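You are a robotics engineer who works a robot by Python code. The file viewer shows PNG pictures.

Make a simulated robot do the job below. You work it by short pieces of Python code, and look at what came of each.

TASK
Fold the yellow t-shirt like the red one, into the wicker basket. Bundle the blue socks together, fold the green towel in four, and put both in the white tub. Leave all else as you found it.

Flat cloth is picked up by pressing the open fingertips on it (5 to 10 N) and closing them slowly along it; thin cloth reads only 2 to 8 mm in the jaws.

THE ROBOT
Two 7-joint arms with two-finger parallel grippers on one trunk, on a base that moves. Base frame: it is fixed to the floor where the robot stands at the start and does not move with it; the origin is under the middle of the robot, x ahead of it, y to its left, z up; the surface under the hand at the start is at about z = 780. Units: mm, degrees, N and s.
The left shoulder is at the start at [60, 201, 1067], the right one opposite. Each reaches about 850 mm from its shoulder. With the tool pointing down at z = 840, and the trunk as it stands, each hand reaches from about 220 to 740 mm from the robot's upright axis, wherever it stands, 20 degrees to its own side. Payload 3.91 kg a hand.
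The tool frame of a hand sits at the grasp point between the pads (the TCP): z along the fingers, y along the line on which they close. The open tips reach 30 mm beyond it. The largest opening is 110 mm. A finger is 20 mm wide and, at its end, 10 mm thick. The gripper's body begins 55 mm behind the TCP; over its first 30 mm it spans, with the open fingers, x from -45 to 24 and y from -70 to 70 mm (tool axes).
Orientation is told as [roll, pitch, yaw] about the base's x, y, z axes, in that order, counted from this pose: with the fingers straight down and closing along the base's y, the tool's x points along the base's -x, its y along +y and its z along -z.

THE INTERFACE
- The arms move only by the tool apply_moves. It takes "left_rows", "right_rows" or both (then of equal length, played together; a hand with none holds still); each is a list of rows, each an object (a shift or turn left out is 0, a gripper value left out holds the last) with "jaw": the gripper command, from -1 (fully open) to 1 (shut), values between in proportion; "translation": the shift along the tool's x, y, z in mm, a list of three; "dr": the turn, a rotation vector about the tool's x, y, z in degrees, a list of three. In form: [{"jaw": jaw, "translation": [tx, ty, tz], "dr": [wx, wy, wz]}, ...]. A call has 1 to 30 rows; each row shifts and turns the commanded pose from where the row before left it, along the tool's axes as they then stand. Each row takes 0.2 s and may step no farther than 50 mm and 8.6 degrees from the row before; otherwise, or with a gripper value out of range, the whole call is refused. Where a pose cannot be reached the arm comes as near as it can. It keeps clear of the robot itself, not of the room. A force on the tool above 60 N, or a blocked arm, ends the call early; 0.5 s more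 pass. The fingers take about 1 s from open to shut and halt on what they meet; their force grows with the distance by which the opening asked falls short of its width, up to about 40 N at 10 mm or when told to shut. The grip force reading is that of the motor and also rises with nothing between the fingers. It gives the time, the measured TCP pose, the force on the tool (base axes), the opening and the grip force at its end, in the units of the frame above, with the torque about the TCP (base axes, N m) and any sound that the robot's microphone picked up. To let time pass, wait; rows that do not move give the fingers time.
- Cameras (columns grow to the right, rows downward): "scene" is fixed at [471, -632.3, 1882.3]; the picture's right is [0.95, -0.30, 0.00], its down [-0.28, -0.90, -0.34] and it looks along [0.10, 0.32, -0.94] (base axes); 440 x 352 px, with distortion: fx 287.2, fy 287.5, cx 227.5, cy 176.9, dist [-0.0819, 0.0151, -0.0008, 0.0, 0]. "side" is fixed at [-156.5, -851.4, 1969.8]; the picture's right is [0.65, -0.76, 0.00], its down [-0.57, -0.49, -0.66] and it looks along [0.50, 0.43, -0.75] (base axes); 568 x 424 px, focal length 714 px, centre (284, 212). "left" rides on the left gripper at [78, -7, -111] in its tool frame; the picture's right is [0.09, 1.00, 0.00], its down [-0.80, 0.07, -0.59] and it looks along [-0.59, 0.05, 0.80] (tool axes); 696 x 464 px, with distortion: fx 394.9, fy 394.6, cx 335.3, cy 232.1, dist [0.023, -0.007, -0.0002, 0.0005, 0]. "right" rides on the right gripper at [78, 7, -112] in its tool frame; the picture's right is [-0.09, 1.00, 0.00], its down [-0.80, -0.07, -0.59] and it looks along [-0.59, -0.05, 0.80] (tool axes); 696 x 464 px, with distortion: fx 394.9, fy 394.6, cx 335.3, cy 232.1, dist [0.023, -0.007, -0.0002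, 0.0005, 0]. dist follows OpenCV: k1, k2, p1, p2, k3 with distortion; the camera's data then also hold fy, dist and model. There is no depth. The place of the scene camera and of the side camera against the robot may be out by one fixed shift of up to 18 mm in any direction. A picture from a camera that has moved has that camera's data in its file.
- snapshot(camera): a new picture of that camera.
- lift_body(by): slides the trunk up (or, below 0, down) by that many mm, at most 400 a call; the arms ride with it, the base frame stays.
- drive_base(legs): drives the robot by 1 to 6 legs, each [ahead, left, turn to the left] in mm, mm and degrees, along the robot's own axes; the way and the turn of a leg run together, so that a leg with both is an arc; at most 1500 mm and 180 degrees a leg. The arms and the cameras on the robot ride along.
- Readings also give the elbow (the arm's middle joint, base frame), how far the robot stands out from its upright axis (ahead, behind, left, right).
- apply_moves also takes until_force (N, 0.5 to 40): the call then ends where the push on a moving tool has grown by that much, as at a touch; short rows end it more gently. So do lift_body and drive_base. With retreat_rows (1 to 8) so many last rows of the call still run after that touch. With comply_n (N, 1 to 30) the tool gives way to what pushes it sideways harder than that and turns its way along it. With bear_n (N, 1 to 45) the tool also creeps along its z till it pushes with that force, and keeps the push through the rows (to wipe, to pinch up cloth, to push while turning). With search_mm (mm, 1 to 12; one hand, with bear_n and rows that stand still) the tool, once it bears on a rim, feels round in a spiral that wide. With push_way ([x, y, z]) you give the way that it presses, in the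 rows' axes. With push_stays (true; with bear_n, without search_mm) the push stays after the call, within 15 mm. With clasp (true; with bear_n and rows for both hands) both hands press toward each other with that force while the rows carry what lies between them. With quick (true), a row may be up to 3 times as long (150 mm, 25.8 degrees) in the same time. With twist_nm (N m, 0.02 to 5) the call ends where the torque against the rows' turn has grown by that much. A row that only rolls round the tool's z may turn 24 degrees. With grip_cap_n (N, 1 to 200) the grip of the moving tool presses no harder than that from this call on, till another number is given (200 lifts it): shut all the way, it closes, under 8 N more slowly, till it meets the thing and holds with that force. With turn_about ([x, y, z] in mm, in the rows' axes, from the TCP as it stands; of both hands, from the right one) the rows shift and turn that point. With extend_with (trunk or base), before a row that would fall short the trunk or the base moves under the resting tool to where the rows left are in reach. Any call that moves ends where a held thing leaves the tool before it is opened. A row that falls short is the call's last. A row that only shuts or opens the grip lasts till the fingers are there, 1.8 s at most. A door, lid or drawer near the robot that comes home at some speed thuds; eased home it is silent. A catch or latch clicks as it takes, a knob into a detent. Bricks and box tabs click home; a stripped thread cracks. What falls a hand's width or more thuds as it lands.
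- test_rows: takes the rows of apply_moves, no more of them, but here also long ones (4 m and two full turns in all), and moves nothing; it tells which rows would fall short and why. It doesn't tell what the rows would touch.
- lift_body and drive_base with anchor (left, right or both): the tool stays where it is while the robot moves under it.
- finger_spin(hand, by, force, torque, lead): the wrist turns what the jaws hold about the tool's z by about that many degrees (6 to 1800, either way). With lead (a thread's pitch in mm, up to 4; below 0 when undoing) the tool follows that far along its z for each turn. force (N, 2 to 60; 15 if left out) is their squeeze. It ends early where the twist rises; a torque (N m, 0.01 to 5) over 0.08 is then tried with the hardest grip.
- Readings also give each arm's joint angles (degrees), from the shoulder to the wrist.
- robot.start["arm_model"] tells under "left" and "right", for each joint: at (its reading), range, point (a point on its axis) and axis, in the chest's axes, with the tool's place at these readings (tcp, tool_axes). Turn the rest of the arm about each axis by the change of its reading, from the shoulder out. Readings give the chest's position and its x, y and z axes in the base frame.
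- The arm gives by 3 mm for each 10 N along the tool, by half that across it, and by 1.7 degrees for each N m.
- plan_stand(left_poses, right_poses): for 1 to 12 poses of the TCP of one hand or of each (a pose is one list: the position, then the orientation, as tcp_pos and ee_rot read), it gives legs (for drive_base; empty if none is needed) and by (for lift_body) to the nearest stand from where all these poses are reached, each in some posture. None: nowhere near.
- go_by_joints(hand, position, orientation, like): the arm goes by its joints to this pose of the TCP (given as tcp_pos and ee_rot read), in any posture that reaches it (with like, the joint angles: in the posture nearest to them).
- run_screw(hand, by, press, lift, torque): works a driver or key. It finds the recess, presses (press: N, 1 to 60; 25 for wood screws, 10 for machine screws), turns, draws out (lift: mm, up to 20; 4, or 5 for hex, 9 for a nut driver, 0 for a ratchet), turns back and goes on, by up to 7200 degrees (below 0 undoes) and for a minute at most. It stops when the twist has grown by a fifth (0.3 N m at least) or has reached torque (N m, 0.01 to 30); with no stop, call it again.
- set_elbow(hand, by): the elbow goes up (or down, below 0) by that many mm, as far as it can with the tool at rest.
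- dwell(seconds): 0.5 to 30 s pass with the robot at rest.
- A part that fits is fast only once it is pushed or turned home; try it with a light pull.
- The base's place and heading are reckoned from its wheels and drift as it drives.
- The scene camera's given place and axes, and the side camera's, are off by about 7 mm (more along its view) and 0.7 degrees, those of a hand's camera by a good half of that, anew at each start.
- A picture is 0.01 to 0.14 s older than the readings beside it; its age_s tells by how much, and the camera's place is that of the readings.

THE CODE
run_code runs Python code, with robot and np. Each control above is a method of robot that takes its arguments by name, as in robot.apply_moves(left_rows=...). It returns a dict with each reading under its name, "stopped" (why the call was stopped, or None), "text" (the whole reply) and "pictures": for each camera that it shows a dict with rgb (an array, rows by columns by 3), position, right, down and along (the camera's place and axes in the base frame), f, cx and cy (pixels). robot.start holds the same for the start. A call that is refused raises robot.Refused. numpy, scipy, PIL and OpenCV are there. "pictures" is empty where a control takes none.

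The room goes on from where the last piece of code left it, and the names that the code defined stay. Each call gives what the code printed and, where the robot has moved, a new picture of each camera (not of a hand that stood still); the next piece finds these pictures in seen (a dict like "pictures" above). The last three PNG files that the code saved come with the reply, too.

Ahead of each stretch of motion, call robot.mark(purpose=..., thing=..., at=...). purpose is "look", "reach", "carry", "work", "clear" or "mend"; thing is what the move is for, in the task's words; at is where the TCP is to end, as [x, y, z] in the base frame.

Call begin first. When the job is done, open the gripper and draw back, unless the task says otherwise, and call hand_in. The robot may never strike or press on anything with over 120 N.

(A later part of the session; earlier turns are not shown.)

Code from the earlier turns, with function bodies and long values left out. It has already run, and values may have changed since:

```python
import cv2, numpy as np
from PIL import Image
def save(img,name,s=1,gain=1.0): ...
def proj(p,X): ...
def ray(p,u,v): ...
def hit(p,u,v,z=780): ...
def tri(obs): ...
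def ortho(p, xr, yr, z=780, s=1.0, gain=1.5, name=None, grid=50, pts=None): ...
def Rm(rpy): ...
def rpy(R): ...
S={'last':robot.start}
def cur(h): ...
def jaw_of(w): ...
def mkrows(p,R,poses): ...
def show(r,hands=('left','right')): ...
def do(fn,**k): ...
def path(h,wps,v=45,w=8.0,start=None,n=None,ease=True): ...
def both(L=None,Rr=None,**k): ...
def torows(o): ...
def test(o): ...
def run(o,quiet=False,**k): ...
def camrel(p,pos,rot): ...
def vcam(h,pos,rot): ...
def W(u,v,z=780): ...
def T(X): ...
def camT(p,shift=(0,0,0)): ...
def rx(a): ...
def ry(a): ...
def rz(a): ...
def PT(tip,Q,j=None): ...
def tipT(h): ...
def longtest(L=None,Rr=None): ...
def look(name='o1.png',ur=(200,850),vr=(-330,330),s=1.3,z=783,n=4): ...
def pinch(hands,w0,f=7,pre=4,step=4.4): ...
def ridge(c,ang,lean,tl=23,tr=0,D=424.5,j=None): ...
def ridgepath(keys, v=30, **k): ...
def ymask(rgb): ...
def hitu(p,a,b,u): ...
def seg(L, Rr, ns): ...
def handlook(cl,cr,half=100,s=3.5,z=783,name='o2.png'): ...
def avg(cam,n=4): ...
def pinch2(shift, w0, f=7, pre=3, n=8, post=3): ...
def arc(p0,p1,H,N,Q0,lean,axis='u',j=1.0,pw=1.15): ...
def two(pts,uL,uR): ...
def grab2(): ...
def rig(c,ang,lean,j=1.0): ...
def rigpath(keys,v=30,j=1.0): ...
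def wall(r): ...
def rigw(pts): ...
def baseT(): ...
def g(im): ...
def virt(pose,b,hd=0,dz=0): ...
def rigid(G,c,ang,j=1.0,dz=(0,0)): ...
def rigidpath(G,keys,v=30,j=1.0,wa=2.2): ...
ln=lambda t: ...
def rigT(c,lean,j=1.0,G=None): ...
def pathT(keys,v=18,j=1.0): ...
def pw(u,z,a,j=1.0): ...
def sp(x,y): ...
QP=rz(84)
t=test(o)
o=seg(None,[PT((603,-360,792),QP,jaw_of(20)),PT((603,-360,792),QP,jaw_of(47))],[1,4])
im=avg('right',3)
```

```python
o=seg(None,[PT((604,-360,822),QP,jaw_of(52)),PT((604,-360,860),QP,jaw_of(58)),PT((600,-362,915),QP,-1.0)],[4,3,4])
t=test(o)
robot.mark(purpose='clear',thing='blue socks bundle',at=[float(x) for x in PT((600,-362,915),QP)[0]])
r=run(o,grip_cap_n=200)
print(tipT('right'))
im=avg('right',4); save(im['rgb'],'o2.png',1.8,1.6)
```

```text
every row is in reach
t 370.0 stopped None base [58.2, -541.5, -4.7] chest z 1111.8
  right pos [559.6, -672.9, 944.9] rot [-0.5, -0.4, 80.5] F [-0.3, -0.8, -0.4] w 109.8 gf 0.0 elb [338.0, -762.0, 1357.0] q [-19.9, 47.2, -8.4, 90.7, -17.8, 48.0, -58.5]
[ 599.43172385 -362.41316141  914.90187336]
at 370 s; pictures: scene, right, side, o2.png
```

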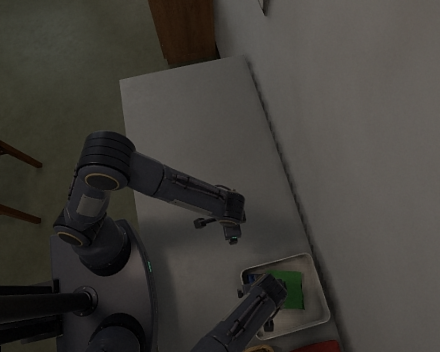

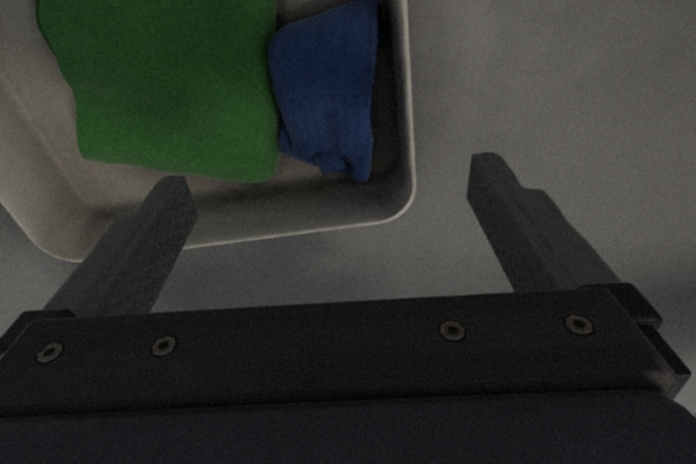

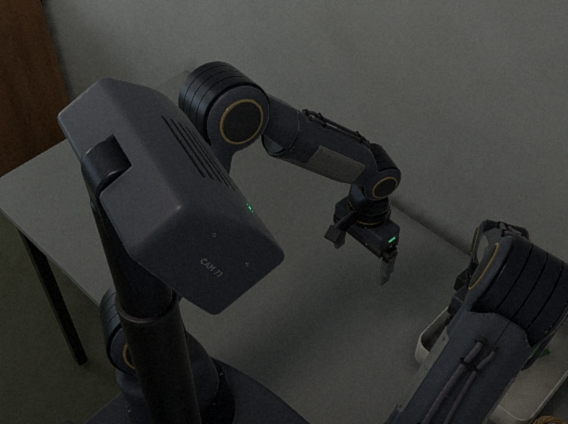

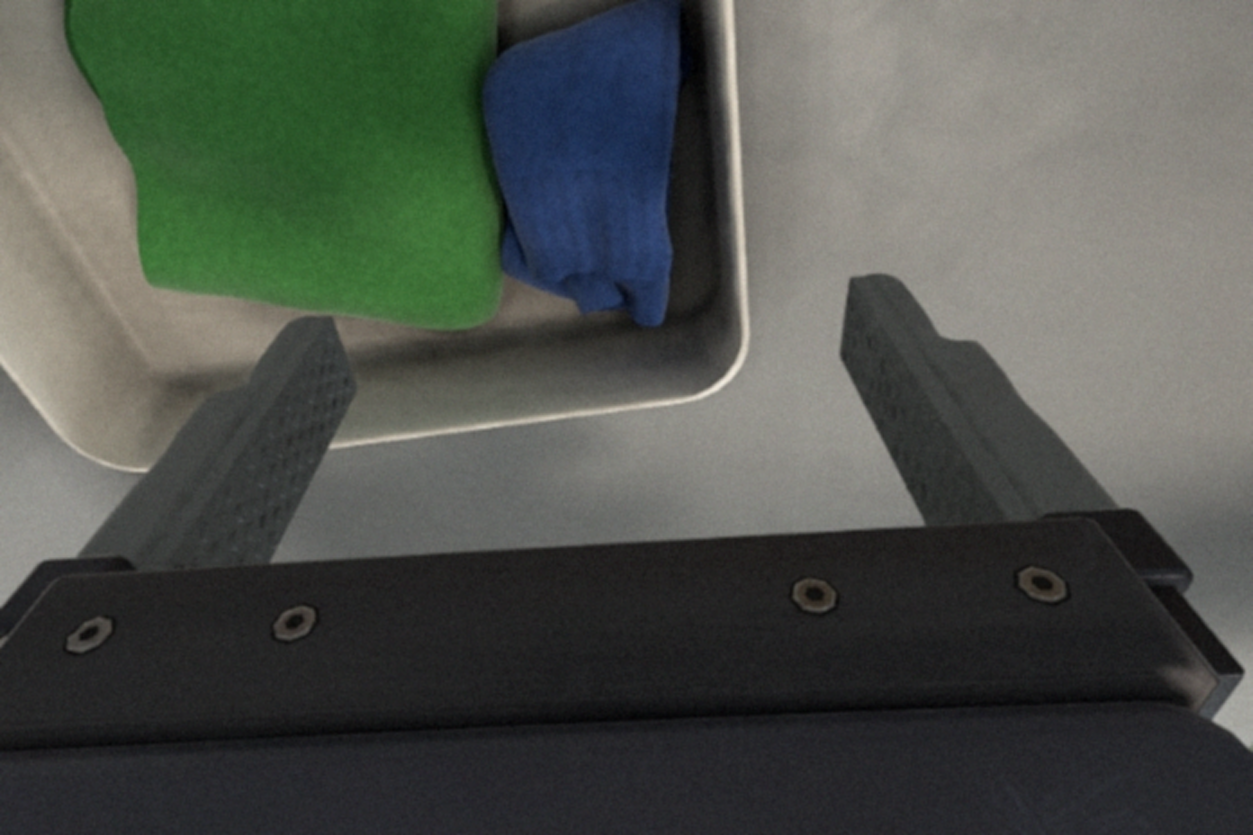

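```python
L=[PT((430,-90,1000),rz(-5),-1.0)]
Rr=[PT((450,-500,990),rz(50),-1.0)]
o=seg(L,Rr,[9])
t=test(o)
if 'every row' in t['text']:
    robot.mark(purpose='clear',thing='white tub with socks and towel',at=[float(x) for x in Rr[0][0]])
    r=run(o)
    print(tipT('left'),tipT('right'))
    im=avg('right',4); save(im['rgb'],'o2.png',1.8,1.6)
    look(ur=(480,860),vr=(-600,-220),s=2.0,z=800)
```

```text
every row is in reach
t 372.3 stopped None base [58.2, -541.5, -4.7] chest z 1113.1
  left pos [408.8, -390.2, 1029.9] rot [-0.1, 0.0, -8.6] F [-0.2, 0.2, 0.2] w 107.5 gf 0.0 elb [202.0, -266.0, 1436.0] q [-30.0, 11.8, -18.1, 125.1, -20.9, 49.9, 22.3]
  right pos [403.1, -800.3, 1020.5] rot [-0.1, 0.2, 46.1] F [-0.1, -0.9, -0.2] w 109.8 gf 0.0 elb [170.0, -834.0, 1433.0] q [-23.0, 13.3, -24.1, 120.8, -20.0, 48.6, -37.5]
[430.89191276 -89.973386   999.90004569] [ 450.93031771 -499.68362466  990.50022846]
at 372 s; pictures: scene, right, left, side, o2.png, o1.png
```

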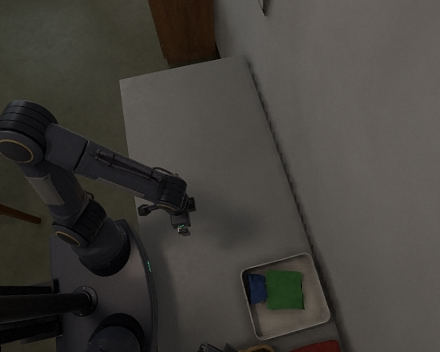

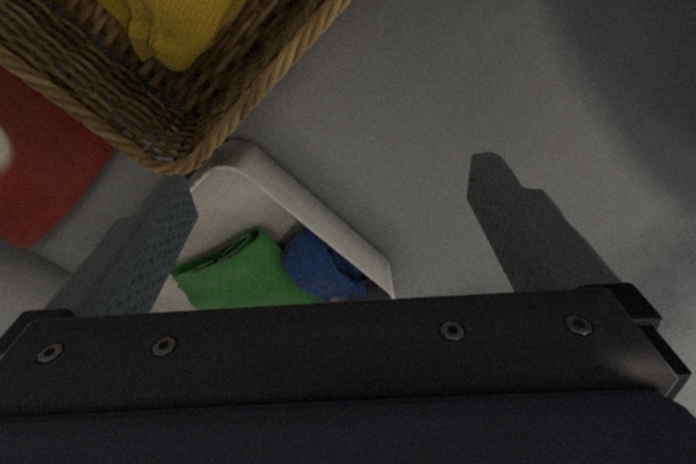

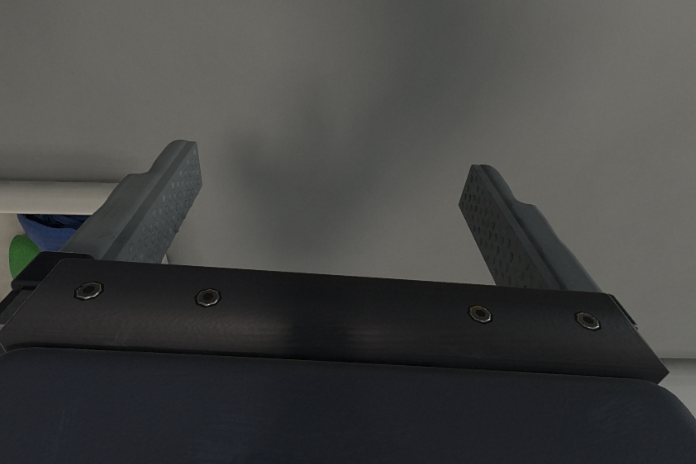

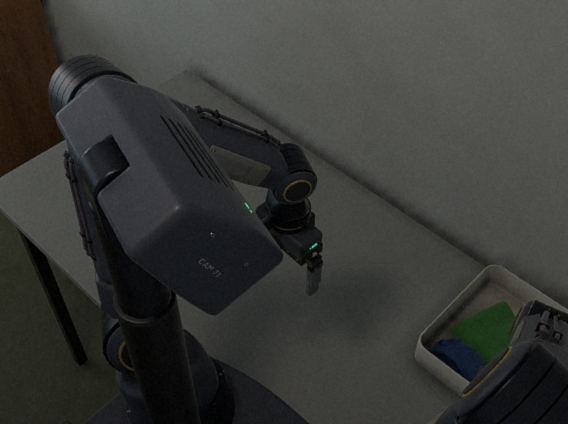

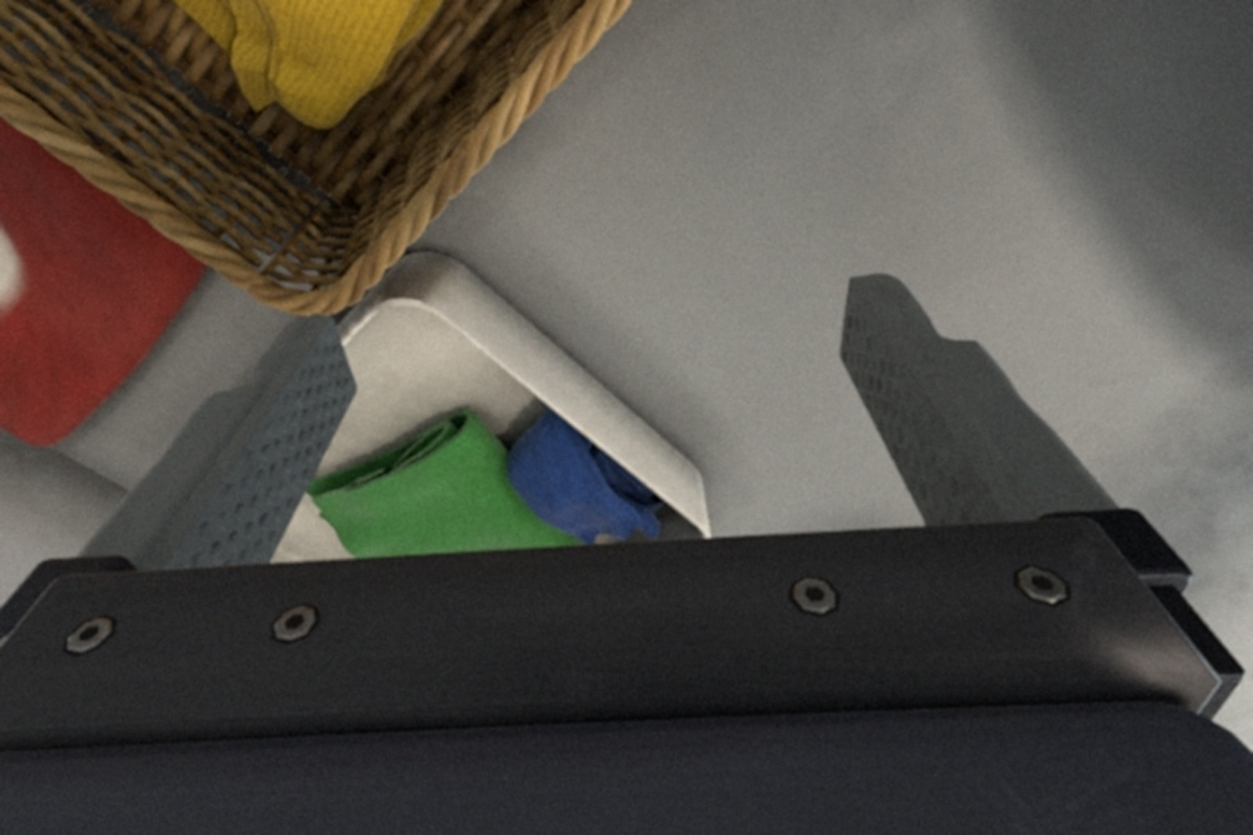

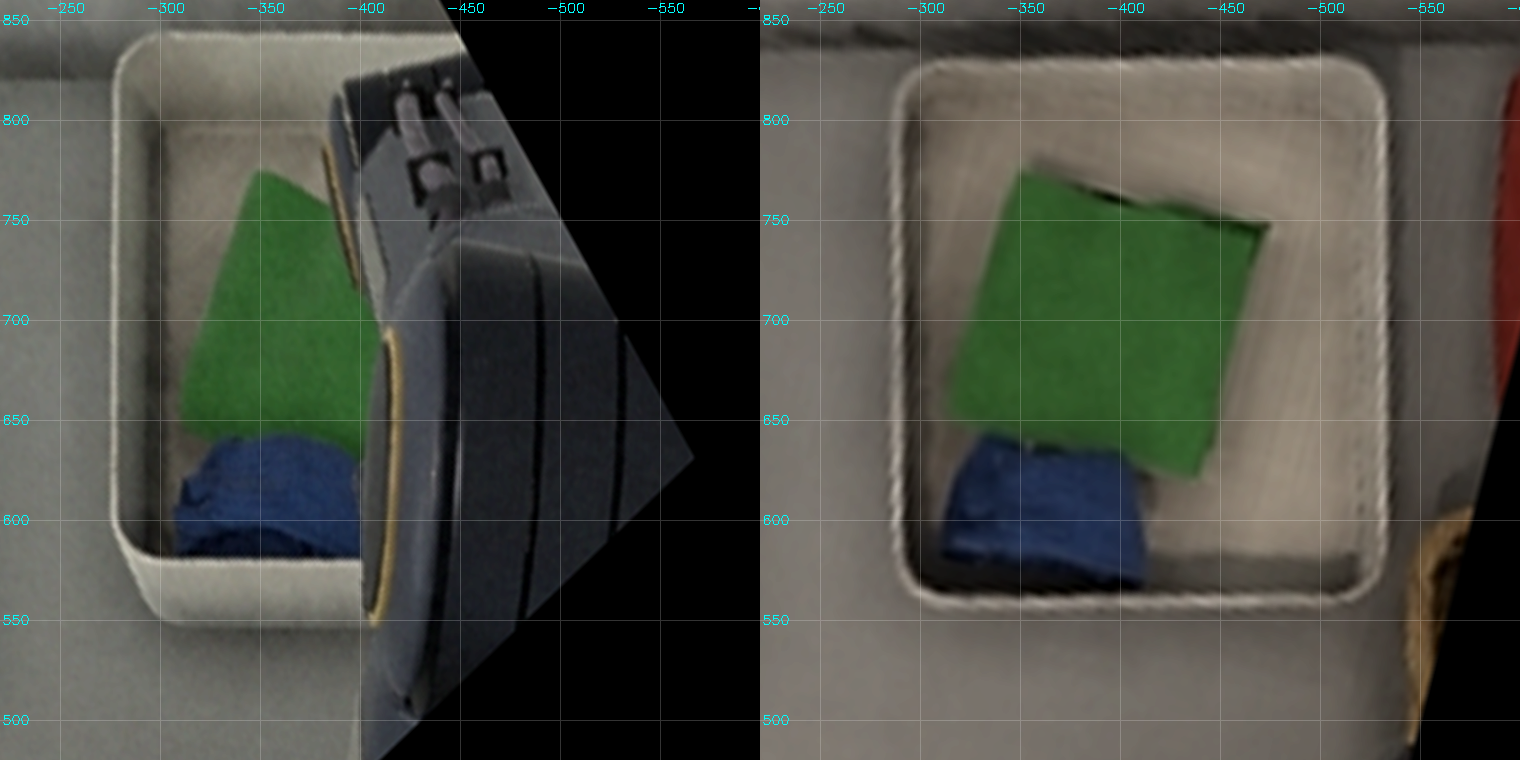

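```python
def crop(im,box,sc,gain):
    a=np.clip(im['rgb'].astype(float)*gain,0,255).astype(np.uint8)
    I=Image.fromarray(a).crop(box); return I.resize((int(I.width*sc),int(I.height*sc)),Image.LANCZOS)
a1=avg('right',6); b1=avg('left',6); c1=avg('side',6)
r=do('dwell',seconds=3)
a2=avg('right',6); b2=avg('left',6); c2=avg('side',6)
rows=[]
for a,b,c in ((a1,b1,c1),(a2,b2,c2)):
    rows.append(np.hstack([np.array(crop(a,(260,210,400,310),4,2.4)),np.array(crop(b,(0,185,120,285),4,1.8)),np.array(crop(c,(410,305,510,405),4,2.6))]))
Image.fromarray(np.vstack(rows)).save('o2.png')
print(r['text'][:400])
```

```text
t: 375.3
left_tcp_pos: [407.9, -389.7, 1030.3]
left_ee_rot: [-0.1, 0.0, -8.6]
left_wrist_force: [0.0, -0.2, 0.2]
left_mean force: [-0.08, 0.05, 0.13]
left_ft_torque: [0.02, -0.01, 0.0]
left_gripper_width: 107.5
left_finger_force: 0.1
left_joint angles: [-30.0, 11.6, -18.1, 125.2, -21.0, 50.0, 22.3]
left_elbow: [201.0, -266.0, 1436.0]
right_tcp_pos: [402.8, -800.4, 1020.5]
right_ee_rot: [-0.1, 0.2,
at 375 s; pictures: scene, side, o2.png
```

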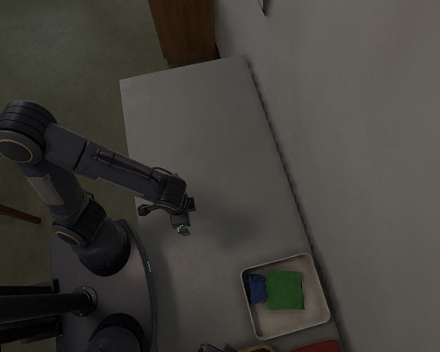

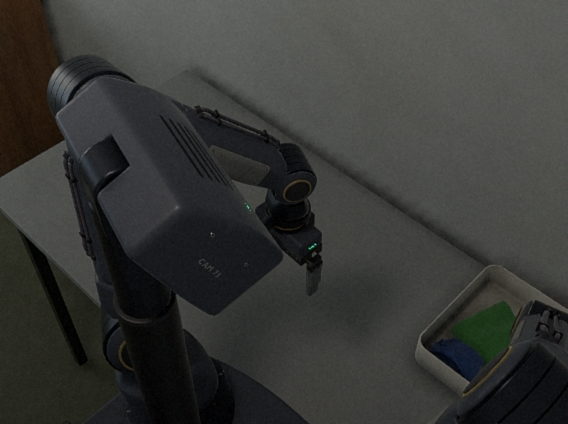

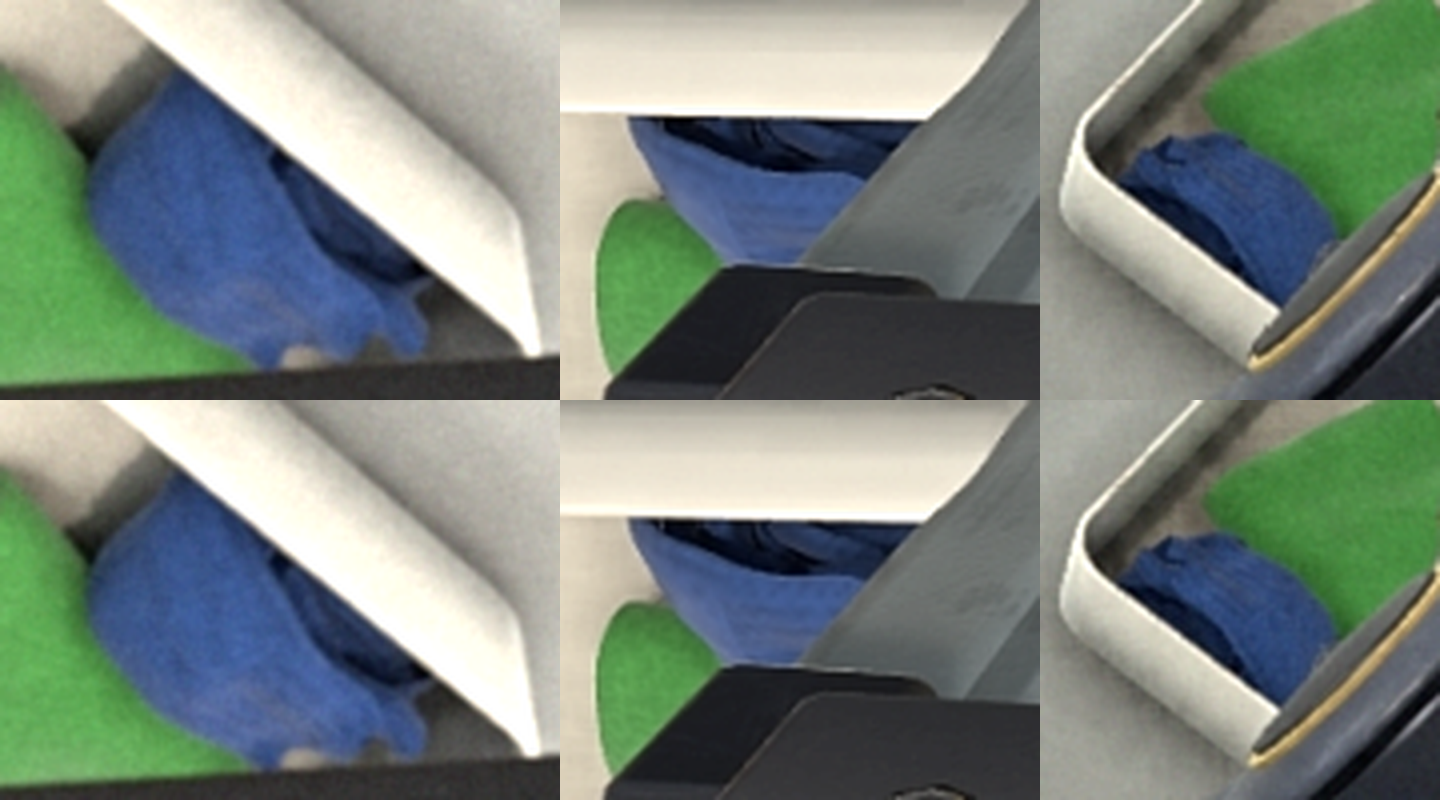

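Request:
hand_in()

```text
Handed in.
```

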